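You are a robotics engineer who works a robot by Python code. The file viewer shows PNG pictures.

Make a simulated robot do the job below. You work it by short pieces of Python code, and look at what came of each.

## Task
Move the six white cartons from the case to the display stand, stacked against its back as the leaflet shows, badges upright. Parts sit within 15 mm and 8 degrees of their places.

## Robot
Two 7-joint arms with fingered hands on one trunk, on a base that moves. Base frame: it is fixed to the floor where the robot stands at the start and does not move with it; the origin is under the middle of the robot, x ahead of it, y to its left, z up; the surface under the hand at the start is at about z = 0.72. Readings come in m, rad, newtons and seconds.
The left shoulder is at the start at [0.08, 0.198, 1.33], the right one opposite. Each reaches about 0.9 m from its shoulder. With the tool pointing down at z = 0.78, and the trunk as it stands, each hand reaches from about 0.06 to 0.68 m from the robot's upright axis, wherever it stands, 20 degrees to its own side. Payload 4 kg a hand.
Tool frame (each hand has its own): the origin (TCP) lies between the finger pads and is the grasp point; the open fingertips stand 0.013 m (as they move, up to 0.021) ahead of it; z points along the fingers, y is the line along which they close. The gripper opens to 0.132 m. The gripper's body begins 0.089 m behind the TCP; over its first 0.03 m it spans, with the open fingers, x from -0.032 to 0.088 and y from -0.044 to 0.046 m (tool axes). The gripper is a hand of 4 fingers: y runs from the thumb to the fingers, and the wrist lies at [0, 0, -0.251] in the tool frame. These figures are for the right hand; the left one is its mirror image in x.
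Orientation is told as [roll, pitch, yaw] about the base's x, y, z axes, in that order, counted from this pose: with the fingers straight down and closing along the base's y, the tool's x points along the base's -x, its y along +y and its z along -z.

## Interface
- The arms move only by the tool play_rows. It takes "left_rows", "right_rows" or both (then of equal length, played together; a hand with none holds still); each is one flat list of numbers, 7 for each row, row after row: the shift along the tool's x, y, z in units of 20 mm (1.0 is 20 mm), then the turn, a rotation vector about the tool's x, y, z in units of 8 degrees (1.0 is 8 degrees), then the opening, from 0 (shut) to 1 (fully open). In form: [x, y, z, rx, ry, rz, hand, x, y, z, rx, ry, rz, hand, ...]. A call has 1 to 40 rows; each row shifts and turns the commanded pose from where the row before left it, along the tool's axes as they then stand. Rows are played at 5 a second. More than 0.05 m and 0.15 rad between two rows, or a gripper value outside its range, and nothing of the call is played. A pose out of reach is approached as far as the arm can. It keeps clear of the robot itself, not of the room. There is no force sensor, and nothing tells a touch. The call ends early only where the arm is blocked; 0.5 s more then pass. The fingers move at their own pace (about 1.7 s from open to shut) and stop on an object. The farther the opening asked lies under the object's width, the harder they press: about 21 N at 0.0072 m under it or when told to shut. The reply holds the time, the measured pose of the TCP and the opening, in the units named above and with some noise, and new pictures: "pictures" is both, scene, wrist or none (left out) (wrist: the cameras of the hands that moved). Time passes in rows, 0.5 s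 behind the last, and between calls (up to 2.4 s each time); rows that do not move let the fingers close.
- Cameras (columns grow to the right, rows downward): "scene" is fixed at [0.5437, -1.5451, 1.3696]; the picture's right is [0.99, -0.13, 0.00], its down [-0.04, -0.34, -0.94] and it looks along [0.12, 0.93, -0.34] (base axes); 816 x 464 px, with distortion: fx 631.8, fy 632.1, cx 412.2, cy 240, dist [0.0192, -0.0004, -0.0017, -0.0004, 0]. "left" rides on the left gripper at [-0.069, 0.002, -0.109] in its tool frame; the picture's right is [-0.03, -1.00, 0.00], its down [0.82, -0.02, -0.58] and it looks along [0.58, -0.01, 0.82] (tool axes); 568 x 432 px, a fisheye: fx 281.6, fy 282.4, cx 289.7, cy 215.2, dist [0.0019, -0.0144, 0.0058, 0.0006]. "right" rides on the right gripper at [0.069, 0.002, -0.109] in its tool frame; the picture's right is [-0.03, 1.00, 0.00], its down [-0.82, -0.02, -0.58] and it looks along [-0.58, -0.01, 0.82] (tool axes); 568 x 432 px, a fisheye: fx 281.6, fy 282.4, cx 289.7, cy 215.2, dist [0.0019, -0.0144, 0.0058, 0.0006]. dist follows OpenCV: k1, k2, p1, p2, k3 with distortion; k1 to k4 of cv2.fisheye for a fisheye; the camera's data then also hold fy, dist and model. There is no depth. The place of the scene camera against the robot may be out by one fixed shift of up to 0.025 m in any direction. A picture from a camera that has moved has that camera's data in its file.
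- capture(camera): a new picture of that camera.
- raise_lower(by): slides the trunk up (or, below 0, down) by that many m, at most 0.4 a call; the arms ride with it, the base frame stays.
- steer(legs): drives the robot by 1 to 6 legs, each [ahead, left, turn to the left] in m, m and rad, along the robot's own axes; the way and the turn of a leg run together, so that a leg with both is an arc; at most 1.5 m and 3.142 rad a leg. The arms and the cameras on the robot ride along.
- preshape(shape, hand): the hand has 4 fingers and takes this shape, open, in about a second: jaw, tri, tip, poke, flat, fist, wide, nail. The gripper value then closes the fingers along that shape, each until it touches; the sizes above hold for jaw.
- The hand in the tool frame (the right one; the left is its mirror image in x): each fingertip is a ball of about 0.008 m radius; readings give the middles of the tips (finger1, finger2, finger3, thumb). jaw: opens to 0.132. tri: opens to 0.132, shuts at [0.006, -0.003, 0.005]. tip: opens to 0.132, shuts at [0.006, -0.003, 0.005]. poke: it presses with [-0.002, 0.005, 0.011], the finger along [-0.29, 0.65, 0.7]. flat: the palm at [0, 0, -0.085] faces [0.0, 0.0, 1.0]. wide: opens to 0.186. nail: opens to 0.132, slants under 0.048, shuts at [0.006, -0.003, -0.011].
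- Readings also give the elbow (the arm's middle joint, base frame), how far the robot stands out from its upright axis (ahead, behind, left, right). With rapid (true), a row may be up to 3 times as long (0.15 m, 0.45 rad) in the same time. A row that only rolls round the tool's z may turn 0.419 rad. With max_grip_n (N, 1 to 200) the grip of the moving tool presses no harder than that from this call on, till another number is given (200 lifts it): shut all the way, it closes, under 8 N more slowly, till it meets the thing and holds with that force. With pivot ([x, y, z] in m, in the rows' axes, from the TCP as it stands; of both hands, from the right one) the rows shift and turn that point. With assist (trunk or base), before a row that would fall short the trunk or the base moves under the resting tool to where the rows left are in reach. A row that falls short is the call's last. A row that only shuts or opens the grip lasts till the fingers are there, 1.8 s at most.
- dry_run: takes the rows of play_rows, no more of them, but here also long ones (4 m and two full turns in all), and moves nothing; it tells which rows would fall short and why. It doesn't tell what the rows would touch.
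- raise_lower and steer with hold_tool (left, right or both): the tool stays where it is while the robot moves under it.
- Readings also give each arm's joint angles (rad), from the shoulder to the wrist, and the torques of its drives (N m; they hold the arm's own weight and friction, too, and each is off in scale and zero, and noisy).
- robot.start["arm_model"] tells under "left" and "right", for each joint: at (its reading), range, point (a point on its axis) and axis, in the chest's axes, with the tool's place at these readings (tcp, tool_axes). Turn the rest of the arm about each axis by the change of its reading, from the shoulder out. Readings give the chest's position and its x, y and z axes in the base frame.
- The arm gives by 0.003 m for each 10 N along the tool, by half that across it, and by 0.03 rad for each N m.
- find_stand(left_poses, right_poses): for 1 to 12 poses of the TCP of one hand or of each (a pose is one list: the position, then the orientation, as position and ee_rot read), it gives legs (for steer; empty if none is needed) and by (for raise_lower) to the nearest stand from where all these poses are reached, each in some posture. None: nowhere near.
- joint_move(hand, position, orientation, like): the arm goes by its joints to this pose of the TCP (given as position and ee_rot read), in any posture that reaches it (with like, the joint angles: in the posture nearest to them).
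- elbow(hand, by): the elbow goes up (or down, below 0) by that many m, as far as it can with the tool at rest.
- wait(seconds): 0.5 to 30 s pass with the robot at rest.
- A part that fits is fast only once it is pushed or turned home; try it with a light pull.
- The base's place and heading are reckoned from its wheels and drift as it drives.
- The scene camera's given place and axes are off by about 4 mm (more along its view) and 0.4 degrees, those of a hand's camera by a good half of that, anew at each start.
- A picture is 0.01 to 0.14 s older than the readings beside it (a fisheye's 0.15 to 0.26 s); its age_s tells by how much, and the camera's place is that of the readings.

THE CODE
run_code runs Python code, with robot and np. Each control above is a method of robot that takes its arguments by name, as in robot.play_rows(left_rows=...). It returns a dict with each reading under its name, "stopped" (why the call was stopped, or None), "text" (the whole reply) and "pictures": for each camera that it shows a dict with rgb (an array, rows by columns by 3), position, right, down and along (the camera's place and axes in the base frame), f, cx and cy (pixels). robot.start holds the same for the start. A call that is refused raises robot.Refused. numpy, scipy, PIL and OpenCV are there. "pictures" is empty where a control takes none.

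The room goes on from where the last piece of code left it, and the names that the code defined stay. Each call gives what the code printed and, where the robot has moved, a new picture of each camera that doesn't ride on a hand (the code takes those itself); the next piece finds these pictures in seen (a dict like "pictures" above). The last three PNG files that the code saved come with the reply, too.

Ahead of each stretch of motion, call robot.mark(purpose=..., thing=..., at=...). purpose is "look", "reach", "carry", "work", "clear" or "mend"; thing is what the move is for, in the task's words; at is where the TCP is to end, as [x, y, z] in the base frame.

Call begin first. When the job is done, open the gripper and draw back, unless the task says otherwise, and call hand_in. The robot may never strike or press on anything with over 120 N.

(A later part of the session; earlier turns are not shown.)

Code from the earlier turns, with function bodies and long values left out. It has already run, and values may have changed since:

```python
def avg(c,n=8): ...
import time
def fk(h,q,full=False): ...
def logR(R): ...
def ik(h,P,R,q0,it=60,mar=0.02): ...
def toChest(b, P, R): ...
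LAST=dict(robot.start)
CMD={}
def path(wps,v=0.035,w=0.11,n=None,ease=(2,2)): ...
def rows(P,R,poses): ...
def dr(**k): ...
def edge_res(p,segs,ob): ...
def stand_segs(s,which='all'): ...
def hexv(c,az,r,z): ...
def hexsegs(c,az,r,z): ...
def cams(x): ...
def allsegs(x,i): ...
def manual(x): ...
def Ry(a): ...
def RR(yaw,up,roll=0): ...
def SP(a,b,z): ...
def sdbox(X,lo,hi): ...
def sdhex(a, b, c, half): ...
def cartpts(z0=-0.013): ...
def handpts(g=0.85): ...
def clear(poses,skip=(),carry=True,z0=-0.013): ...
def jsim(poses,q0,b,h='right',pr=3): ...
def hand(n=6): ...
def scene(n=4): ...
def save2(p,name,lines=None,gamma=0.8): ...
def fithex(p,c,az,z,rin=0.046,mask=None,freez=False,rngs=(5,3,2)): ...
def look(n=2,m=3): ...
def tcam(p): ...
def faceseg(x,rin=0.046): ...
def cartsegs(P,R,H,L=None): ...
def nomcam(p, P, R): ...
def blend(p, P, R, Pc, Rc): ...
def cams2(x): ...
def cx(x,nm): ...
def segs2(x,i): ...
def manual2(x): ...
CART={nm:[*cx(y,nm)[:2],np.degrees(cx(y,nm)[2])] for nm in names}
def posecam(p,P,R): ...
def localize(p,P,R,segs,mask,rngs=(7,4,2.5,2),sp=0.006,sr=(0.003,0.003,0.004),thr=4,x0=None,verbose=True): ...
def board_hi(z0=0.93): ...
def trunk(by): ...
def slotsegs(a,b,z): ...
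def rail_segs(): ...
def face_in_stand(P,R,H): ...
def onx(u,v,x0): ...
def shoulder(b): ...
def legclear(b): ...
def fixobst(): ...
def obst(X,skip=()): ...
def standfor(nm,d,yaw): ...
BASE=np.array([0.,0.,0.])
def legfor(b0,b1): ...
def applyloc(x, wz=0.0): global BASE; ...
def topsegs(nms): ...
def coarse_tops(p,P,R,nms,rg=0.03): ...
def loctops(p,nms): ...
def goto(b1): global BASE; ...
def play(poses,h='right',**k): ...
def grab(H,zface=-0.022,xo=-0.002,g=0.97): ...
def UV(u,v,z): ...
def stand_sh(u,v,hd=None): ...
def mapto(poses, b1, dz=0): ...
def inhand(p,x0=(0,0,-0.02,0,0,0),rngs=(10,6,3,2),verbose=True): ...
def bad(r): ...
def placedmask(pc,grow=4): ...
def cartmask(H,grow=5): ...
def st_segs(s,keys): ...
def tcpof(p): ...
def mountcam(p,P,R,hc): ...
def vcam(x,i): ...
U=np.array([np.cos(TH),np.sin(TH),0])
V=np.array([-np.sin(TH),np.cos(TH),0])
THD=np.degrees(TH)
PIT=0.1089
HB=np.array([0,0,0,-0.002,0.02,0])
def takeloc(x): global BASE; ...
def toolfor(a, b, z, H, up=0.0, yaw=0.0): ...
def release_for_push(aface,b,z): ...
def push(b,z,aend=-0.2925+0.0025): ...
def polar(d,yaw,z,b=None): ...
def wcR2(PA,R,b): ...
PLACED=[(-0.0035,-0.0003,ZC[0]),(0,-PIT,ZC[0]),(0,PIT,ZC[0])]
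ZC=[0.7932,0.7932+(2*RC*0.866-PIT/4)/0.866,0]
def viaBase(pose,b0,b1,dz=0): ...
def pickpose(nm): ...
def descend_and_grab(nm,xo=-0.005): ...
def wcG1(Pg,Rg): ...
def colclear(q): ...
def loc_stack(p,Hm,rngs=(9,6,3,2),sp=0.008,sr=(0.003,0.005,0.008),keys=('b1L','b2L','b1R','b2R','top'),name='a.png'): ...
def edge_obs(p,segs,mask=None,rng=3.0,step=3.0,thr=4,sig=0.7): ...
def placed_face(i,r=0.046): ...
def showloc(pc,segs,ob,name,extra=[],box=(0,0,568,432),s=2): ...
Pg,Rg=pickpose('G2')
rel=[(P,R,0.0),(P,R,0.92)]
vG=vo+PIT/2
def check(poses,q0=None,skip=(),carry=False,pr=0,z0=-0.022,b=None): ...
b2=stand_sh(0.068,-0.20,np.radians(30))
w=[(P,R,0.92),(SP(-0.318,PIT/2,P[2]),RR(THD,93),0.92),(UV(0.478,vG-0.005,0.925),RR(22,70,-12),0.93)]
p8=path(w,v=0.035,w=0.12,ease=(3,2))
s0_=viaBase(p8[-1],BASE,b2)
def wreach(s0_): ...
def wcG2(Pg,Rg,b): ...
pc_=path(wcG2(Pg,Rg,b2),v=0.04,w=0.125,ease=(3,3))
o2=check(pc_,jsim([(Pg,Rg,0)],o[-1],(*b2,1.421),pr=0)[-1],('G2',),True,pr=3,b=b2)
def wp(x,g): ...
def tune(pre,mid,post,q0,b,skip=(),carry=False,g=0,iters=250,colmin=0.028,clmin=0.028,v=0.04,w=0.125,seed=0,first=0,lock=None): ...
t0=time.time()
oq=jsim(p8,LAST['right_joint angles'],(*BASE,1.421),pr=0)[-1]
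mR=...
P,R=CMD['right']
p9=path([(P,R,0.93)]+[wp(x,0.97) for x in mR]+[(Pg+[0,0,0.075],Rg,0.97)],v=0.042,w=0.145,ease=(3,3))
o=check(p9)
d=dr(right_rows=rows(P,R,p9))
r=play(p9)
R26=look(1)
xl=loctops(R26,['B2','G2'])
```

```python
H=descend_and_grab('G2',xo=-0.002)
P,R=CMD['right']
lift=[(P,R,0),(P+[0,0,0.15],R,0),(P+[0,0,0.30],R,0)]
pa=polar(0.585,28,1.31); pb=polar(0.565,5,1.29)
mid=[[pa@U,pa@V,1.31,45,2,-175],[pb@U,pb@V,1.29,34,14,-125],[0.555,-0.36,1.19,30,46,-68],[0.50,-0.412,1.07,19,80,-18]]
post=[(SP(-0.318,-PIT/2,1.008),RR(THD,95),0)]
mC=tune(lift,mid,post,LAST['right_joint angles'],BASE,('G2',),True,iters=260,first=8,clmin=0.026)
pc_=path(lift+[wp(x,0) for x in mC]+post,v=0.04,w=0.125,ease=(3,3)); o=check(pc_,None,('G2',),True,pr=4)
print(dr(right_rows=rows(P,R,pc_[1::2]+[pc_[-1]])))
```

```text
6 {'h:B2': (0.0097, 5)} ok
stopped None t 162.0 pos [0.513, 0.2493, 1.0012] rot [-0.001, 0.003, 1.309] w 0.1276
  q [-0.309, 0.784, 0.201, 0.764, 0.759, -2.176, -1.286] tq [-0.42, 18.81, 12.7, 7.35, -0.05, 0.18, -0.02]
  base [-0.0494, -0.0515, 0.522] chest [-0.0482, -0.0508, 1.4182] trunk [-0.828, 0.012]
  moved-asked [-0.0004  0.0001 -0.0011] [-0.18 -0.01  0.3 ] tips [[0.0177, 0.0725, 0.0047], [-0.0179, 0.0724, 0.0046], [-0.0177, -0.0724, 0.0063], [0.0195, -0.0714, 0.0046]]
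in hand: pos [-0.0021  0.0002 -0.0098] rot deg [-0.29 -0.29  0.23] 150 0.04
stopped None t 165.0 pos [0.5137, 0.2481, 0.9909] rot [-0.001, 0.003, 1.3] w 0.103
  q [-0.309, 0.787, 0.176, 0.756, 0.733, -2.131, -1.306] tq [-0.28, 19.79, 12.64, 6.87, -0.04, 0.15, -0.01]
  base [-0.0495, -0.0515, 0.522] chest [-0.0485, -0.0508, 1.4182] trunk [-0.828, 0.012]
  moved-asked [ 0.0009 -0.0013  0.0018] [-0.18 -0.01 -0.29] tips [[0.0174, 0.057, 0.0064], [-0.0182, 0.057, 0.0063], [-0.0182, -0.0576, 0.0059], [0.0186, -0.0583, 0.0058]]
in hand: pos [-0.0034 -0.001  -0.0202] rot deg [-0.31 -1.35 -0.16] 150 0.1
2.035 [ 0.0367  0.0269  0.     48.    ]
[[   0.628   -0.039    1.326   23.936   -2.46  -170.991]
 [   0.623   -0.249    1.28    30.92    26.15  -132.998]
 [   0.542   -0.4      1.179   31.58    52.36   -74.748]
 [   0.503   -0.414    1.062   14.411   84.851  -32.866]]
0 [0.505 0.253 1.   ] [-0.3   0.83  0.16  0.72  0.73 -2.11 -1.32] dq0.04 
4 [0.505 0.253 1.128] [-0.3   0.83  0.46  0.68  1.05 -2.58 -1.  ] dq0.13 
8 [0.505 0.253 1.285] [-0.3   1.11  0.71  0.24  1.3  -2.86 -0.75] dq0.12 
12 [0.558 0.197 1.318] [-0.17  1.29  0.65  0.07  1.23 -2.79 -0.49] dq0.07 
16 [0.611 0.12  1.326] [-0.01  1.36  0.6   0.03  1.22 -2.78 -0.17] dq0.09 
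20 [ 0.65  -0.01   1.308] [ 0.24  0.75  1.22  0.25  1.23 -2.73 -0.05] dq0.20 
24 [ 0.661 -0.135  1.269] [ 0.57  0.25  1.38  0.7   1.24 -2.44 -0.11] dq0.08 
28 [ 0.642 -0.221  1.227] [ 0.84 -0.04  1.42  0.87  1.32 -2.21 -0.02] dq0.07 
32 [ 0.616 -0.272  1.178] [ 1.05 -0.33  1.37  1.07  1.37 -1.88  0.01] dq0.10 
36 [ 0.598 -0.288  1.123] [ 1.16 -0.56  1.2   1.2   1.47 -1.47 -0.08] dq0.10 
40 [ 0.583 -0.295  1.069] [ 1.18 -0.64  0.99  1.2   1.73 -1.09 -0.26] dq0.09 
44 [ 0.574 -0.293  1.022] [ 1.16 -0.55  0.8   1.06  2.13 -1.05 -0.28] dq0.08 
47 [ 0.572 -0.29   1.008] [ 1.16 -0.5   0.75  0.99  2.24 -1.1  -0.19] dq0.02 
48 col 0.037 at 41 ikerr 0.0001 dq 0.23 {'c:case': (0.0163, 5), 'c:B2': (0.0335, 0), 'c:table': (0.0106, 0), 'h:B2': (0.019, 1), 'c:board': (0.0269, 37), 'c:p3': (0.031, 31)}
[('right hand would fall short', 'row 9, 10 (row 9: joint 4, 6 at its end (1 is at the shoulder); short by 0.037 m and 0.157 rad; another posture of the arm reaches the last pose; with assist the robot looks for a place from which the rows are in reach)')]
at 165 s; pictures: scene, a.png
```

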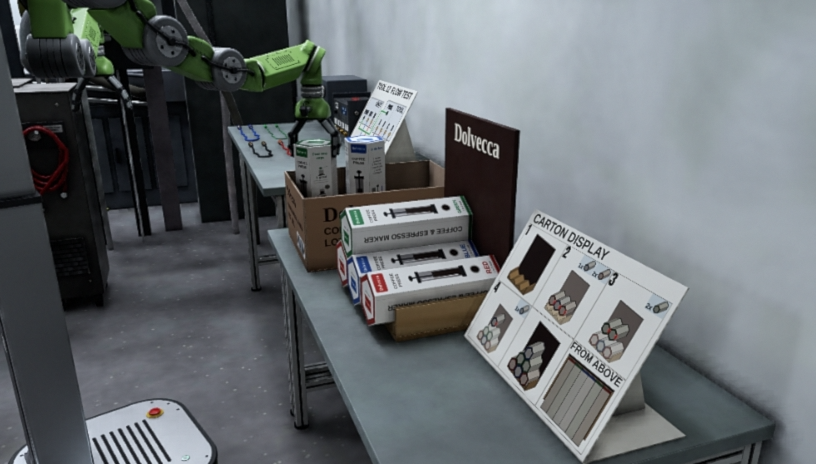

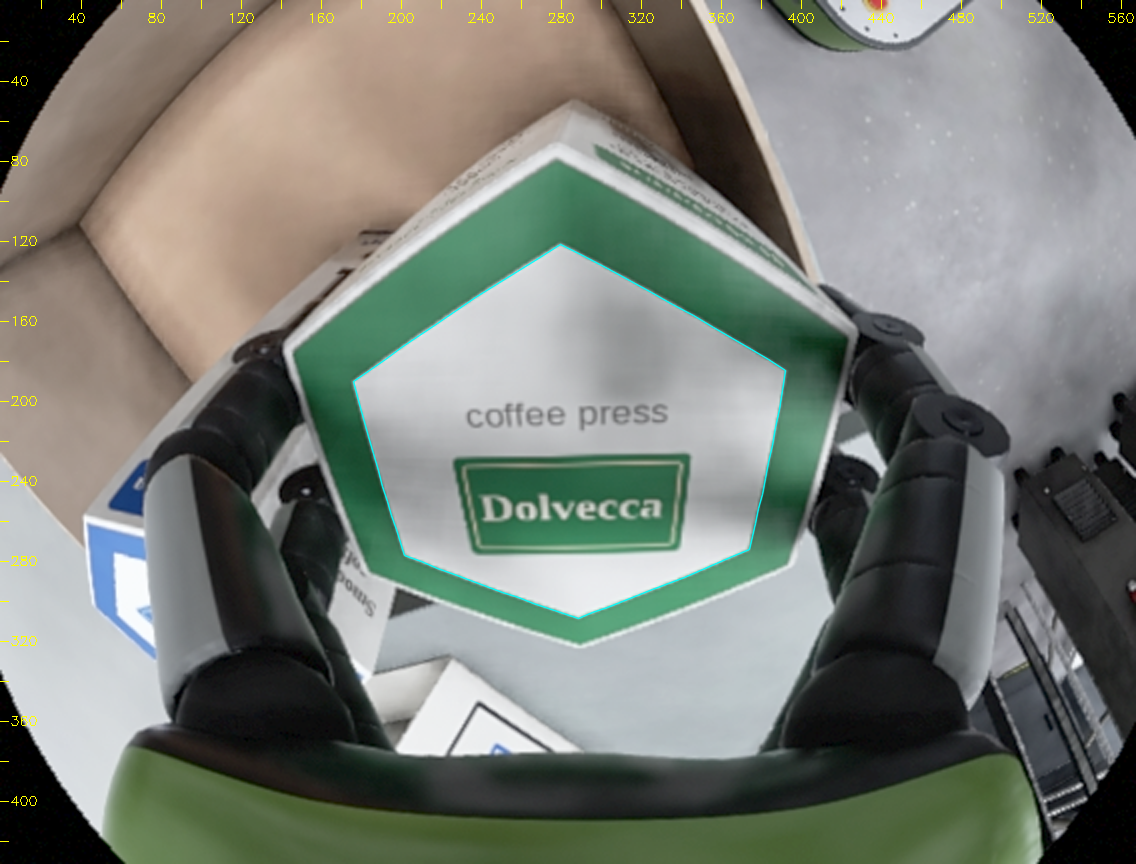

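```python
mC2=mC.copy(); pa=polar(0.586,26,1.308); mC2[0]=[pa@U,pa@V,1.308,35,3,-182]
mC2[3,5]=-24
pl_=path([(P,R,0),(P+[0,0,0.305],R,0)],v=0.042,ease=(3,1))
pc_=path([pl_[-1]]+[wp(x,0) for x in mC2]+post,v=0.04,w=0.13,ease=(1,3)); o=check(pl_+pc_,None,('G2',),True,pr=4); print(len(pl_),len(pc_))
print(dr(right_rows=rows(P,R,pl_[2::3]+[pl_[-1]]+pc_[:24]+pc_[25::2]+[pc_[-1]])))
```

```text
0 [0.505 0.253 0.999] [-0.3   0.83  0.16  0.72  0.72 -2.11 -1.32] dq0.04 
4 [0.505 0.253 1.125] [-0.3   0.83  0.45  0.68  1.04 -2.57 -1.01] dq0.13 
8 [0.505 0.253 1.277] [-0.3   1.09  0.71  0.26  1.29 -2.86 -0.76] dq0.12 
12 [0.57  0.179 1.304] [-0.14  1.15  0.76  0.16  1.28 -2.84 -0.67] dq0.07 
16 [0.64  0.051 1.308] [ 0.12  1.02  0.96  0.14  1.24 -2.78 -0.49] dq0.11 
20 [ 0.657 -0.039  1.296] [ 0.31  0.58  1.32  0.36  1.18 -2.61 -0.32] dq0.11 
24 [ 0.662 -0.127  1.274] [ 0.54  0.26  1.47  0.57  1.17 -2.39 -0.17] dq0.07 
28 [ 0.641 -0.218  1.23 ] [ 0.83 -0.09  1.55  0.75  1.26 -2.15 -0.06] dq0.09 
32 [ 0.615 -0.273  1.176] [ 1.05 -0.41  1.5   0.95  1.35 -1.81 -0.05] dq0.10 
36 [ 0.598 -0.288  1.126] [ 1.16 -0.64  1.36  1.07  1.47 -1.43 -0.08] dq0.09 
40 [ 0.584 -0.294  1.075] [ 1.18 -0.72  1.18  1.07  1.72 -1.1  -0.17] dq0.09 
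44 [ 0.574 -0.292  1.018] [ 1.17 -0.59  0.93  0.92  2.18 -1.08 -0.24] dq0.10 
46 [ 0.572 -0.29   1.008] [ 1.16 -0.55  0.87  0.87  2.27 -1.12 -0.23] dq0.03 
47 col 0.033 at 41 ikerr 0.0001 dq 0.14 {'c:case': (0.0163, 5), 'c:B2': (0.0283, 10), 'c:table': (0.0104, 0), 'h:B2': (0.019, 1), 'c:board': (0.0255, 37), 'c:p3': (0.031, 31)}
10 37
ok
at 165 s; pictures: scene
```

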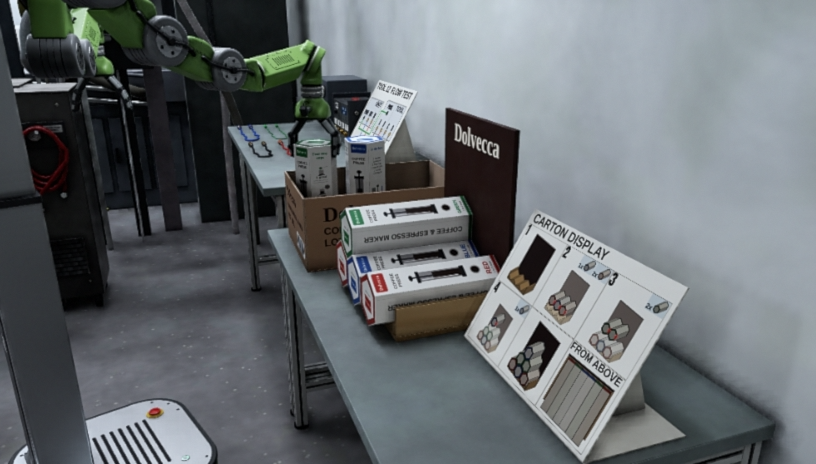

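```python
robot.mark(purpose='carry',thing='green carton to the right notch of the second row',at=list(SP(-0.308,-PIT/2,ZC[1])))
r=play(pl_); assert not bad(r); CART.pop('G2')
r=play(pc_); assert not bad(r); print('col',colclear(r['right_joint angles']))
R27=look(1); H=inhand(R27,H+[0.002,0,0,0,-0.09,0],(14,8,4,2))
xa,pose=loc_stack(R27,H); face_in_stand(*pose,H+HB)
```

```text
stopped None t 167.5 pos [0.5149, 0.2495, 1.2949] rot [-0.001, 0.005, 1.3] w 0.1018
  q [-0.309, 1.131, 0.791, 0.122, 1.232, -2.796, -0.805] tq [-0.42, 22.7, 13.94, 8.47, -0.05, 0.18, -0.04]
  base [-0.0495, -0.0515, 0.522] chest [-0.0491, -0.0514, 1.4218] trunk [-0.828, 0.012]
  moved-asked [ 0.0012  0.0014 -0.001 ] [-0.29  0.02  0.  ] tips [[0.0174, 0.057, 0.0064], [-0.0182, 0.057, 0.0063], [-0.0182, -0.0576, 0.0059], [0.0186, -0.0583, 0.0058]]
stopped None t 176.2 pos [0.574, -0.2956, 1.008] rot [3.1, 1.483, 0.166] w 0.1009
  q [1.182, -0.611, 0.981, 0.805, 2.295, -1.141, -0.251] tq [-0.68, 6.95, 12.74, 9.31, 2.27, -0.49, 0.06]
  base [-0.0494, -0.0515, 0.522] chest [-0.0487, -0.0548, 1.4192] trunk [-0.828, 0.012]
  moved-asked [-0.0022 -0.0012  0.0014] [-0.2  -0.07 -0.13] tips [[0.0174, 0.057, 0.0064], [-0.0183, 0.0564, 0.0054], [-0.0182, -0.0576, 0.0059], [0.0188, -0.0577, 0.0056]]
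col 0.03962261824005554
in hand: pos [-0.0012 -0.0006 -0.02  ] rot deg [ 0.34 -6.54 -0.22] 150 0.09
loc: d(u,v,z) mm [-1.7 -0.1  1.3] rot deg [-0.16  0.09  0.05] sd mm [0.2 0.3 0.7] n 163 res 0.17
face [-0.3396 -0.054   1.0064] far end [-0.0506 -0.0527  1.0038] roll deg 0.36
at 177 s; pictures: scene, a.png
```

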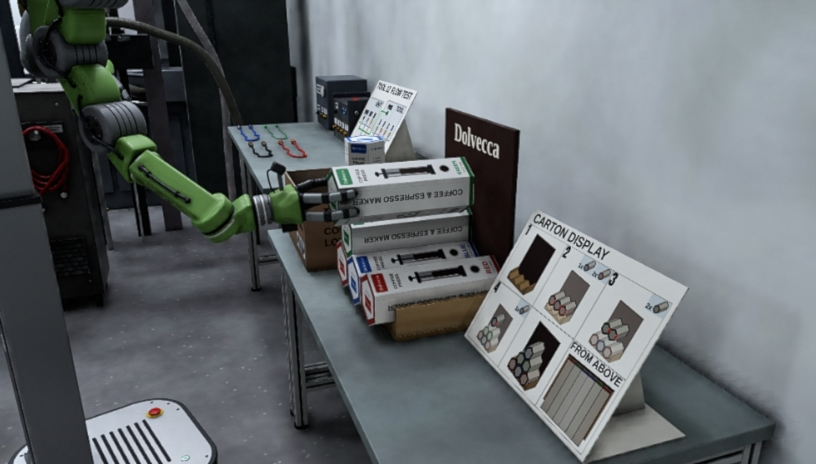

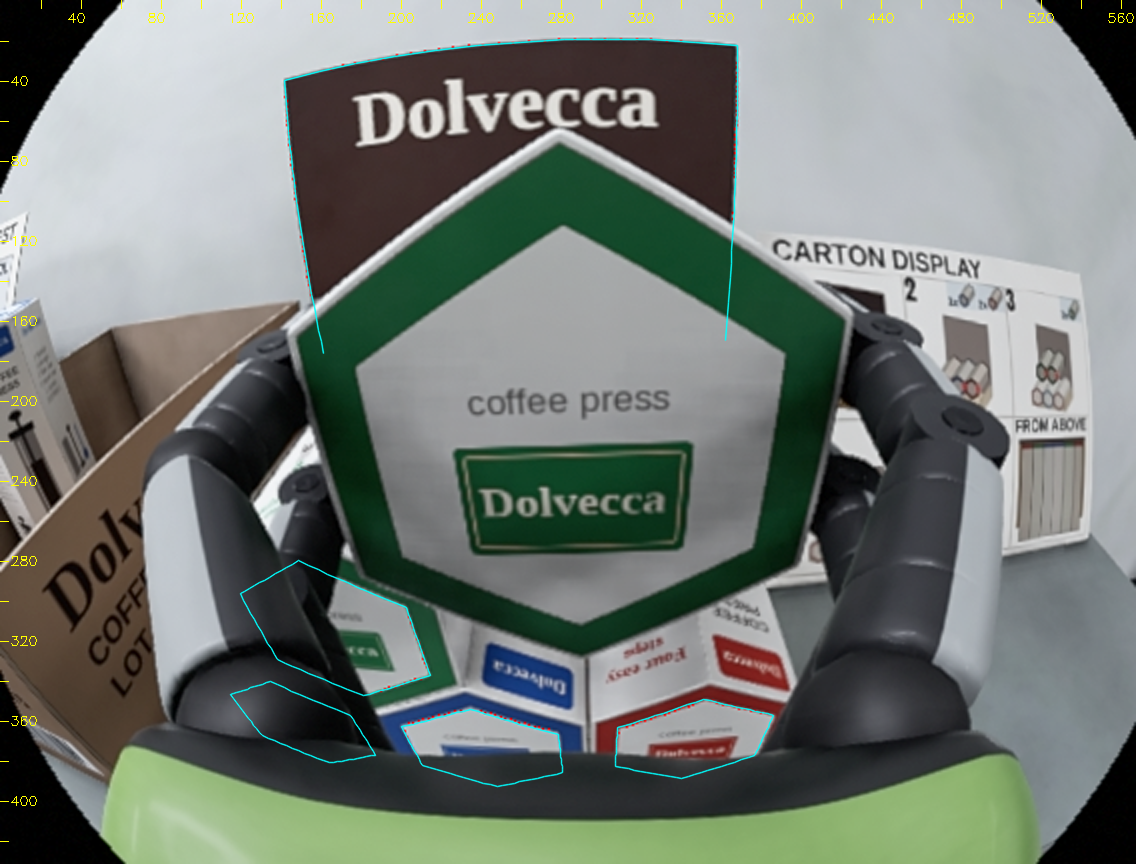

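```python
takeloc(xa); P,R=CMD['right']; bb=-0.0547
w=[(P,R,0),(*toolfor(-0.332,bb-0.003,ZC[1]+0.07,H),0),(*toolfor(-0.3295,bb-0.002,ZC[1]+0.02,H,-0.2),0),(*toolfor(-0.329,bb,ZC[1]+0.001,H,-1.0),0)]
p7=path(w,v=0.015,w=0.03,ease=(1,4)); d=dr(right_rows=rows(P,R,p7)); o=check(p7,carry=True); print(d); assert d=='ok'
r=play(p7); R28=look(1); H2=inhand(R28,H,(8,4,2))
xb,pose=loc_stack(R28,H2,sp=0.004,sr=(0.005,0.02,0.005),keys=('b1L','b2L','b1R','b2R')); face_in_stand(*pose,H2+HB)
```

```text
11 col 0.040 at 0 ikerr 0.0002 dq 0.07 {'h:p3': (0.0029, 10), 'c:p3': (0.0039, 10), 'c:board': (0.0382, 7), 'c:p0': (0.0052, 10), 'c:p1': (0.0043, 10), 'h:p0': (0.0144, 10), 'h:p1': (0.015, 10)}
ok
stopped None t 179.3 pos [0.5847, -0.2943, 0.8878] rot [-3.092, 1.485, 0.255] w 0.1008
  q [1.15, -0.063, 0.415, 0.438, 2.576, -1.346, -0.569] tq [-1.63, 6.53, 7.13, 4.79, 0.52, -0.8, 0.11]
  base [-0.0495, -0.0515, 0.522] chest [-0.0498, -0.0532, 1.4187] trunk [-0.828, 0.012]
  moved-asked [0.0002 0.0001 0.0015] [ 0.13 -0.5   0.1 ] tips [[0.0174, 0.057, 0.0064], [-0.0183, 0.0564, 0.0054], [-0.0182, -0.0576, 0.0059], [0.0188, -0.0577, 0.0056]]
in hand: pos [-0.0012 -0.0004 -0.0199] rot deg [ 0.22 -6.3  -0.31] 150 0.11
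loc: d(u,v,z) mm [ 0.4 -0.3 -1. ] rot deg [-0.12 -0.91  0.04] sd mm [0.1 0.2 0.2] n 196 res 0.16
face [-0.3285 -0.0552  0.8837] far end [-0.0395 -0.0556  0.8842] roll deg 0.4
at 180 s; pictures: scene, a.png
```

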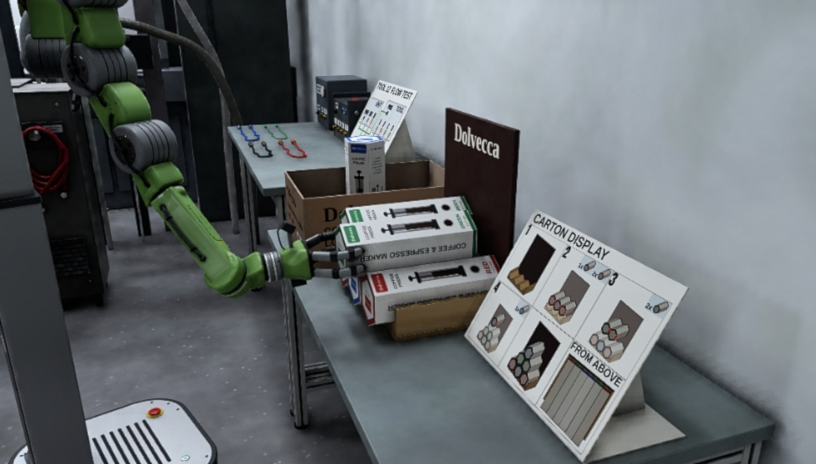

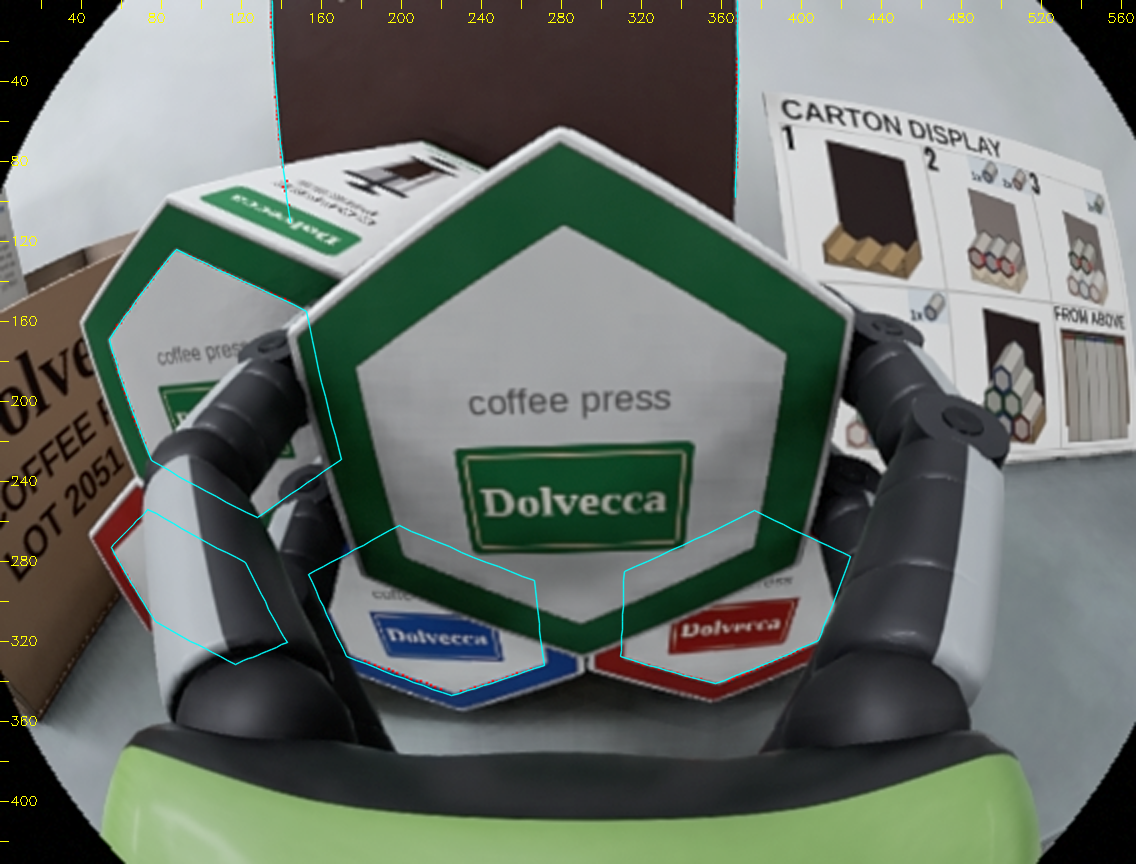

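```python
takeloc(xb*[1,1,1,0,0,1])
robot.mark(purpose='work',thing='push the green carton against the back of the stand',at=list(SP(-0.303,-PIT/2,ZC[1])))
r=release_for_push(-0.3285,-PIT/2,ZC[1]+0.001); assert not bad(r)
R29=avg('right',3); Hf=inhand(R29,(0.0,0,0.027,0,0,0),(12,8,4,2))
assert abs(Hf[2]-0.027)<0.006 and abs(Hf[1])<0.004 and abs(Hf[0])<0.007
r=push(-PIT/2,ZC[1]+0.001)
R30=look(1); Hf=inhand(R30,(0.0,0,0.016,0,0,0),(6,4,2))
xb,pose=loc_stack(R30,Hf,sp=0.004,sr=(0.005,0.01,0.005),keys=('b1L','b2L','b1R','b2R'),rngs=(6,3,2)); face_in_stand(*pose,Hf)
```

```text
5 ok
stopped None t 184.6 pos [0.5384, -0.302, 0.8814] rot [-2.582, 1.568, 0.766] w 0.0591
  q [1.292, -0.276, 0.571, 0.552, 2.375, -1.344, -0.438] tq [-0.27, 5.45, 7.77, 5.06, 0.91, -0.35, 0.0]
  base [-0.0494, -0.0515, 0.522] chest [-0.0502, -0.0537, 1.4212] trunk [-0.828, 0.012]
  moved-asked [-0.0002  0.0004 -0.0025] [ 0.11 -0.11  0.05] tips [[0.0182, 0.0376, 0.0048], [-0.017, 0.0374, 0.0052], [-0.0174, -0.0374, 0.0045], [0.0185, -0.0371, 0.0049]]
in hand: pos [0.0037 0.0027 0.0258] rot deg [ 0.33 -0.34 -0.08] 131 0.06
stopped None t 186.7 pos [0.5873, -0.2932, 0.8846] rot [-1.428, 1.568, 1.926] w 0.0591
  q [1.14, -0.145, 0.499, 0.506, 2.443, -1.211, -0.525] tq [-1.81, 9.42, 10.71, 6.97, 0.69, -0.17, 0.06]
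  base [-0.0496, -0.0515, 0.522] chest [-0.0499, -0.0543, 1.4223] trunk [-0.828, 0.012]
  moved-asked [-0.0025 -0.002   0.0012] [0.15 0.06 0.34] tips [[0.0182, 0.0376, 0.0048], [-0.0179, 0.0378, 0.0051], [-0.0174, -0.0374, 0.0045], [0.0185, -0.0371, 0.0049]]
in hand: pos [0.0013 0.0018 0.0159] rot deg [ 0.17 -0.01 -0.17] 125 0.04
loc: d(u,v,z) mm [-1.2  2.3 -1.6] rot deg [-0.28  0.15 -0.13] sd mm [0.1 0.1 0.1] n 265 res 0.56
face [-0.2883 -0.0539  0.8846] far end [ 0.0007 -0.0537  0.8835] roll deg 0.41
at 187 s; pictures: scene, a.png
```

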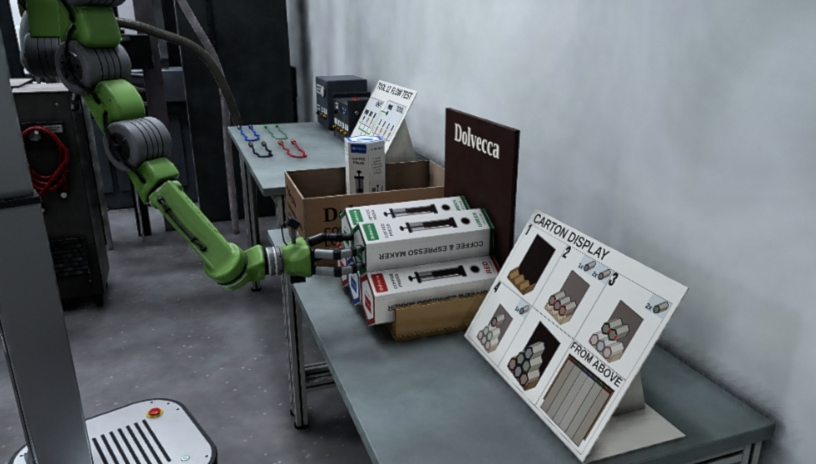

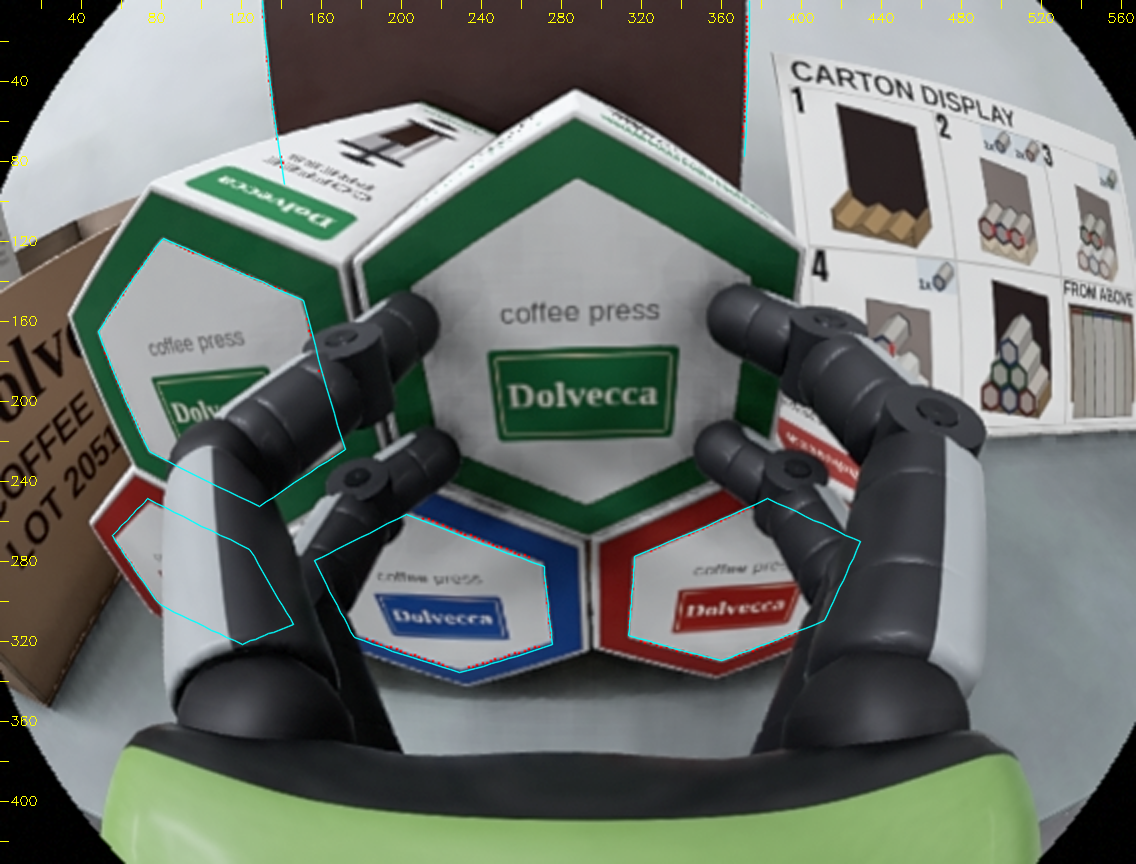

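```python
takeloc(xb*[1,1,1,0,0,1]); PLACED.append((0,-PIT/2,ZC[1])); PLACED[0]=(-0.001,-0.0003,ZC[0])
P,R=CMD['right']; Pg,Rg=pickpose('B2'); b3=stand_sh(0.135,-0.06); dB=np.r_[b3[:2]-BASE[:2],0]; print(b3,dB,legclear(b3),np.linalg.norm(Pg[:2]-shoulder(b3)))
pre=[(P,R,0.45),(SP(-0.333,-PIT/2,ZC[1]+0.012),RR(THD+1,87),0.5)]
post=[(Pg+[0,0,0.08]-dB,Rg,0.97)]
mR=tune(pre,[[0.48,-0.39,0.96,28,55,-15],[0.56,-0.25,1.05,45,15,-35]],post,LAST['right_joint angles'],BASE,g=0.97,iters=220,v=0.042,w=0.14,first=3,colmin=0.03,clmin=0.03)
p9=path(pre+[wp(mR[0],0.62),wp(mR[1],0.85)]+post,v=0.042,w=0.14,ease=(3,3)); o=check(p9,pr=3); print(dr(right_rows=rows(P,R,p9)))
lift=[(Pg,Rg,0),(Pg+[0,0,0.13],Rg,0),(Pg+[0,0,0.235],Rg,0)]
pa=polar(0.59,15,1.26,b3); pb=polar(0.56,-5,1.27,b3)
mid=[[pa@U,pa@V,1.26,40,6,-35],[pb@U,pb@V,1.27,32,22,-28],[0.56,-0.36,1.20,26,55,-14]]
post2=[(SP(-0.297,0,1.07),RR(THD,95),0)]
q0=jsim([(Pg,Rg,0)],o[-1],(*b3,1.421),pr=0)[-1]
pc_=path(lift+[wp(x,0) for x in mid]+post2,v=0.04,w=0.12,ease=(3,3)); o2=check(pc_,q0,('B2',),True,pr=3,b=b3)
```

```text
[-0.0228  0.1019  0.5294] [0.0395 0.1535 0.    ] 0.1866582101482055 0.5979988123793148
1.013 [ 0.03    0.0311  0.     25.    ]
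[[  0.463  -0.397   0.957  38.467  46.111 -12.568]
 [  0.536  -0.274   1.016  36.974   6.122 -48.947]]
0 [ 0.577 -0.288  0.886] [ 1.15 -0.17  0.53  0.52  2.41 -1.2  -0.5 ] dq0.04 
3 [ 0.546 -0.293  0.918] [ 1.27 -0.51  0.96  0.7   1.87 -1.2  -0.09] dq0.21 
6 [ 0.539 -0.29   0.941] [ 1.24 -0.58  1.22  0.73  1.45 -1.41  0.23] dq0.11 
9 [ 0.54  -0.281  0.965] [ 1.12 -0.5   1.38  0.68  1.2  -1.68  0.45] dq0.08 
12 [ 0.557 -0.239  0.987] [ 0.85 -0.39  1.46  0.63  0.95 -1.86  0.62] dq0.10 
15 [ 0.582 -0.155  1.015] [ 0.51 -0.14  1.44  0.46  0.75 -2.05  0.8 ] dq0.12 
18 [ 0.597 -0.038  1.043] [ 0.25  0.16  1.32  0.27  0.74 -2.12  0.97] dq0.11 
21 [0.606 0.08  1.063] [ 0.04  0.55  1.    0.13  0.7  -2.08  1.08] dq0.15 
24 [0.609 0.14  1.072] [-0.04  0.81  0.73  0.1   0.67 -2.01  1.11] dq0.05 
25 col 0.030 at 11 ikerr 0.0001 dq 0.22 {'h:p0': (0.0106, 0), 'h:p1': (0.0125, 0), 'h:p3': (0.0113, 0), 'h:p4': (0.0078, 0)}
ok
0 [0.648 0.294 1.   ] [-0.04  0.83  0.51  0.18  0.58 -1.83  1.02] dq0.03 
3 [0.648 0.294 1.091] [-0.04  0.83  0.76  0.08  0.7  -2.06  1.14] dq0.09 
6 [0.648 0.294 1.211] [-0.04  1.01  0.82  0.03  0.89 -2.37  1.33] dq0.11 
9 [0.693 0.206 1.252] [ 0.13  1.01  0.9   0.04  0.97 -2.46  1.45] dq0.07 
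12 [0.714 0.09  1.263] [ 0.35  0.82  1.16  0.04  1.02 -2.46  1.47] dq0.13 
15 [ 0.708 -0.029  1.269] [ 0.61  0.55  1.44  0.14  1.12 -2.42  1.39] dq0.09 
18 [ 0.682 -0.144  1.257] [ 0.94  0.19  1.61  0.35  1.25 -2.24  1.2 ] dq0.15 
21 [ 0.635 -0.222  1.214] [ 1.25 -0.2   1.64  0.59  1.44 -1.97  0.95] dq0.12 
24 [ 0.606 -0.231  1.163] [ 1.4  -0.54  1.55  0.81  1.6  -1.65  0.69] dq0.10 
27 [ 0.586 -0.232  1.103] [ 1.47 -0.62  1.3   0.82  1.93 -1.44  0.31] dq0.13 
30 [ 0.581 -0.233  1.07 ] [ 1.46 -0.55  1.12  0.76  2.17 -1.41  0.1 ] dq0.04 
31 col 0.067 at 22 ikerr 0.0000 dq 0.15 {'c:case': (0.011, 0), 'c:table': (0.0111, 0), 'c:board': (-0.0055, 18)}
at 187 s; pictures: scene
```

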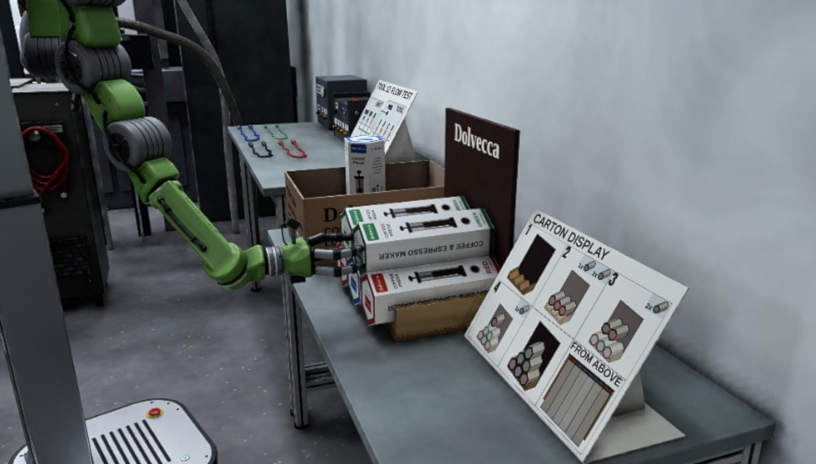

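```python
robot.mark(purpose='clear',thing='green carton in the right notch',at=list(p9[3][0]))
robot.mark(purpose='reach',thing='blue carton (far row, middle of the case)',at=list(Pg))
r=play(p9); assert not bad(r)
goto(b3)
R31=look(1); xl=loctops(R31,['B2']); takeloc(xl*[1,1,1,0,0,1]); print(BASE,np.linalg.norm(Pg[:2]-shoulder(BASE)),CMD['right'][0]-Pg)
```

```text
stopped None t 193.0 pos [0.6204, 0.135, 1.0731] rot [0.003, 0.001, -1.449] w 0.1266
  q [-0.044, 0.749, 0.813, 0.112, 0.689, -2.049, 1.133] tq [-0.64, 18.9, 13.6, 7.21, 0.11, 0.17, 0.02]
  base [-0.0495, -0.0515, 0.522] chest [-0.0485, -0.0519, 1.4186] trunk [-0.828, 0.012]
  moved-asked [0.0053 0.0034 0.0003] [ 0.08 -0.16  0.09] tips [[0.0184, 0.0718, 0.0045], [-0.0179, 0.0723, 0.0051], [-0.018, -0.072, 0.0053], [0.0183, -0.0718, 0.0051]]
leg [0.1116 0.1125 0.    ]
stopped None t 195.1 pos [0.663, 0.2825, 1.0731] rot [0.006, 0.0, -1.456] w 0.1266
  q [-0.042, 0.738, 0.826, 0.112, 0.691, -2.051, 1.134] tq [-0.14, 19.14, 13.38, 7.53, 0.19, 0.06, -0.03]
  base [-0.0088, 0.0988, 0.518] chest [-0.0043, 0.1037, 1.4192] trunk [-0.828, 0.012]
asked [-0.0228  0.1019  0.5294] reckoned [-0.0223  0.101   0.5224] cmd [0.6501 0.288  1.0715]
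loc: d(u,v,z) mm [ 3.6 -2.1  2.7] rot deg [ 0.05 -0.07  0.1 ] sd mm [0.2 0.2 0.1] n 138 res 0.08
[-0.018   0.0986  0.5241] 0.596873964010847 [ 0.0058 -0.0069  0.0827]
at 196 s; pictures: scene, a.png
```

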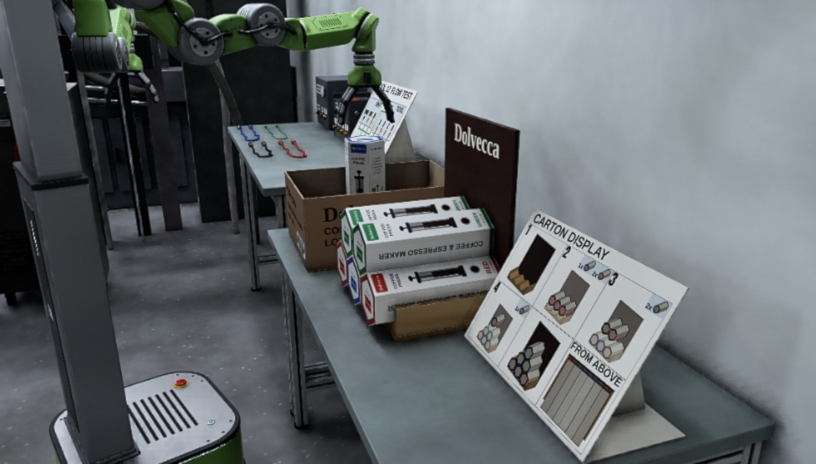

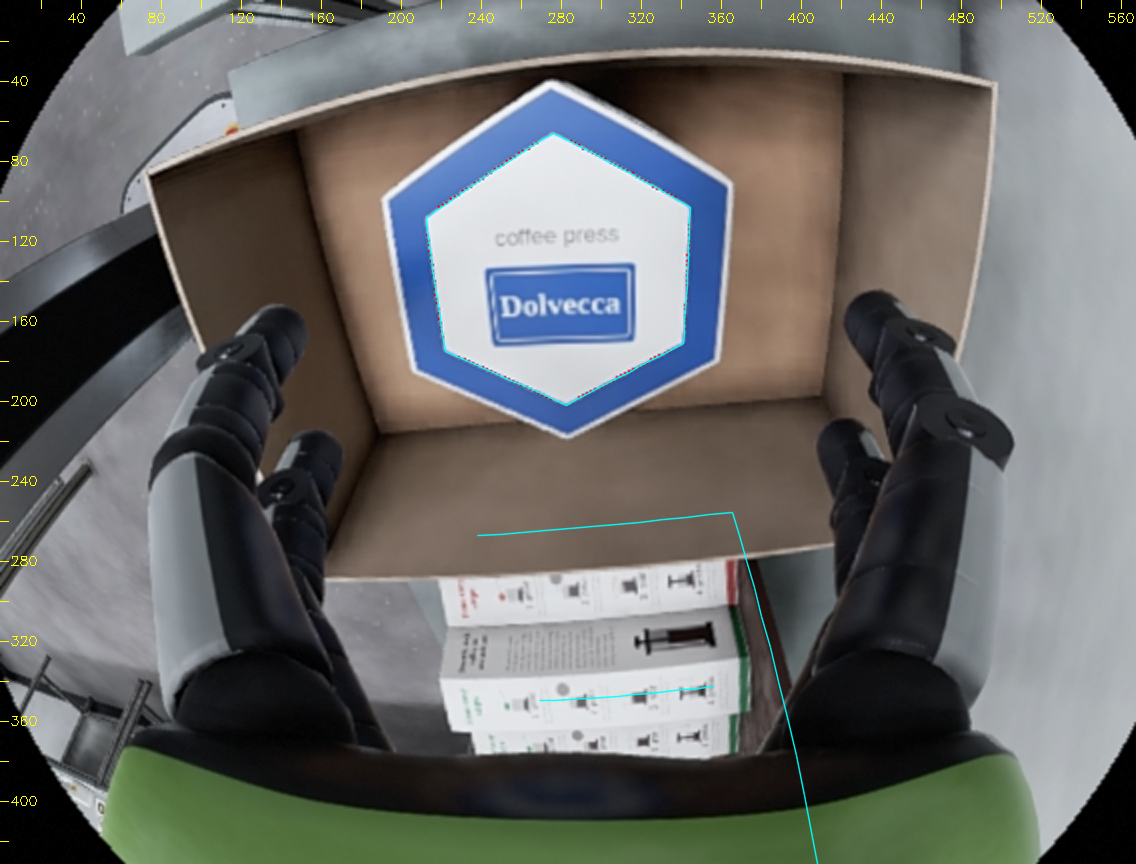

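```python
H=descend_and_grab('B2',xo=-0.004)
P,R=CMD['right']
lift=[(P,R,0),(P+[0,0,0.10],R,0),(P+[0,0,0.21]-0.015*V,R,0)]
mid=[[0.70,-0.04,1.255,40,5,-38],[0.635,-0.23,1.265,32,22,-28],[0.545,-0.35,1.19,26,55,-14]]
mC=tune(lift,mid,post2,LAST['right_joint angles'],BASE,('B2',),True,iters=220,first=9,clmin=0.026,w=0.12)
pc_=path(lift+[wp(x,0) for x in mC]+post2,v=0.04,w=0.12,ease=(3,3)); o=check(pc_,None,('B2',),True,pr=3)
print(dr(right_rows=rows(P,R,pc_+[(SP(-0.268,0,ZC[2]+0.005),RR(THD,94),0),(SP(-0.33,0,ZC[2]+0.005),RR(THD,92),0)])))
```

```text
6 {} ok
stopped None t 197.1 pos [0.6577, 0.2913, 1.0023] rot [0.006, 0.001, -1.456] w 0.1267
  q [-0.063, 0.747, 0.632, 0.166, 0.593, -1.864, 1.058] tq [-0.61, 18.87, 13.53, 7.38, 0.07, 0.2, 0.02]
  base [-0.0088, 0.0985, 0.518] chest [-0.0035, 0.1003, 1.418] trunk [-0.828, 0.012]
  moved-asked [ 0.0013 -0.0002  0.0003] [ 0.1  -0.33 -0.3 ] tips [[0.0184, 0.0718, 0.0045], [-0.0179, 0.0723, 0.0051], [-0.018, -0.072, 0.0053], [0.0183, -0.0718, 0.0051]]
in hand: pos [-0.0044 -0.0008 -0.0098] rot deg [ 0.21 -0.23 -0.25] 150 0.05
stopped None t 200.1 pos [0.6565, 0.2936, 0.9907] rot [0.004, 0.001, -1.449] w 0.1012
  q [-0.065, 0.752, 0.59, 0.19, 0.583, -1.845, 1.042] tq [-0.6, 19.05, 13.62, 7.09, 0.11, 0.11, 0.03]
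  base [-0.0088, 0.0985, 0.516] chest [-0.0045, 0.1006, 1.4155] trunk [-0.828, 0.012]
  moved-asked [-0.0005  0.003   0.0005] [ 0.09 -0.22  0.15] tips [[0.0183, 0.0574, 0.0065], [-0.0176, 0.0569, 0.006], [-0.0183, -0.0582, 0.0063], [0.0189, -0.0579, 0.0058]]
in hand: pos [-0.0064 -0.0007 -0.0213] rot deg [ 0.14 -1.12  0.22] 150 0.08
1.428 [ 0.0443  0.0257  0.     33.    ]
[[  0.669  -0.038   1.276  44.562   8.443 -49.674]
 [  0.592  -0.217   1.235  31.621  22.679 -49.711]
 [  0.512  -0.309   1.17   21.566  57.517 -27.281]]
0 [0.647 0.297 1.   ] [-0.06  0.82  0.52  0.18  0.58 -1.83  1.03] dq0.07 
3 [0.647 0.297 1.088] [-0.06  0.82  0.76  0.09  0.69 -2.06  1.14] dq0.09 
6 [0.65  0.282 1.203] [-0.04  0.95  0.88  0.04  0.89 -2.37  1.32] dq0.12 
9 [0.659 0.186 1.262] [ 0.13  0.75  1.27  0.04  1.12 -2.63  1.39] dq0.13 
12 [0.659 0.072 1.274] [ 0.37  0.47  1.59  0.1   1.23 -2.67  1.28] dq0.11 
15 [ 0.638 -0.039  1.249] [ 0.64  0.07  1.66  0.55  1.42 -2.75  1.28] dq0.14 
18 [ 0.605 -0.125  1.217] [ 0.96 -0.26  1.57  1.    1.47 -2.51  1.11] dq0.14 
21 [ 0.577 -0.167  1.192] [ 1.21 -0.48  1.42  1.31  1.51 -2.2   0.95] dq0.11 
24 [ 0.567 -0.197  1.16 ] [ 1.37 -0.59  1.21  1.45  1.54 -1.84  0.76] dq0.12 
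27 [ 0.569 -0.22   1.12 ] [ 1.47 -0.57  1.    1.37  1.72 -1.56  0.53] dq0.08 
30 [ 0.577 -0.232  1.08 ] [ 1.47 -0.47  0.8   1.19  2.01 -1.41  0.29] dq0.09 
32 [ 0.581 -0.233  1.07 ] [ 1.46 -0.43  0.74  1.14  2.11 -1.38  0.23] dq0.03 
33 col 0.044 at 19 ikerr 0.0001 dq 0.22 {'c:case': (0.0074, 3), 'c:table': (0.0106, 0), 'c:p3': (0.0285, 22), 'c:board': (0.0257, 32)}
ok
at 200 s; pictures: scene, a.png
```

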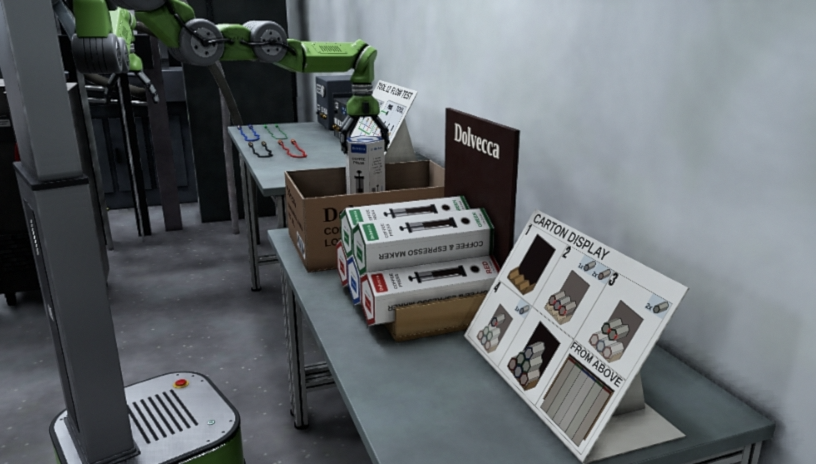

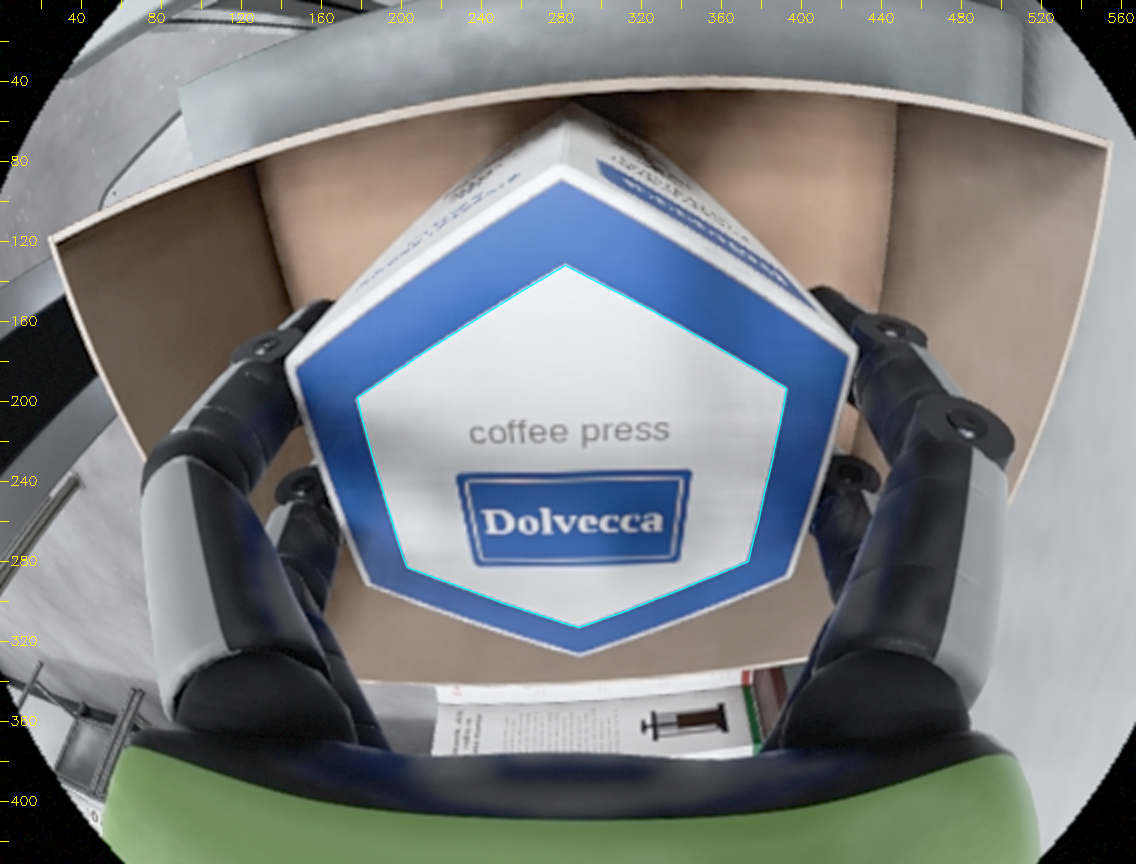

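```python
mC2=mC.copy(); mC2[1,2]+=0.012; mC2[1,4]+=3; mC2[2,2]+=0.018
pc_=path(lift+[wp(x,0) for x in mC2]+post2,v=0.04,w=0.12,ease=(3,3)); o=check(pc_,None,('B2',),True)
d=dr(right_rows=rows(P,R,pc_)); print(d); cl=clear(pc_[9:],('B2',),z0=-0.022)
assert d=='ok' and min(colclear(q) for q in o)>0.025 and min(v[0] for v in cl.values())>0.02
robot.mark(purpose='carry',thing='blue carton to the top of the stack',at=list(SP(-0.268,0,ZC[2])))
r=play(pc_); assert not bad(r); CART.pop('B2')
R32=look(1); H=inhand(R32,H+[0.002,0,0,0,-0.09,0],(14,8,4,2))
xa,pose=loc_stack(R32,H); face_in_stand(*pose,H+HB)
```

```text
32 col 0.046 at 19 ikerr 0.0001 dq 0.20 {'c:case': (0.0074, 3), 'c:table': (0.0107, 0), 'c:board': (0.0257, 31)}
ok
stopped None t 207.0 pos [0.584, -0.2379, 1.0654] rot [-3.085, 1.491, 0.262] w 0.0998
  q [1.477, -0.45, 0.75, 1.159, 2.105, -1.393, 0.246] tq [-0.64, 7.47, 13.14, 10.0, 2.87, 0.81, 0.09]
  base [-0.0088, 0.0985, 0.516] chest [-0.0068, 0.099, 1.4151] trunk [-0.833, 0.007]
  moved-asked [ 0.0005 -0.0027 -0.004 ] [ 0.16  0.48 -0.08] tips [[0.0183, 0.0574, 0.0065], [-0.0176, 0.0569, 0.006], [-0.018, -0.0579, 0.0051], [0.0182, -0.0579, 0.0059]]
in hand: pos [-0.0042 -0.0006 -0.0209] rot deg [ 0.57 -6.03  0.13] 150 0.11
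loc: d(u,v,z) mm [-0.5  0.2 -2.5] rot deg [ 0.23 -0.26 -0.31] sd mm [0.1 0.3 0.7] n 128 res 0.17
face [-0.3179  0.0009  1.0614] far end [-0.0289  0.0017  1.0635] roll deg -0.28
at 207 s; pictures: scene, a.png
```

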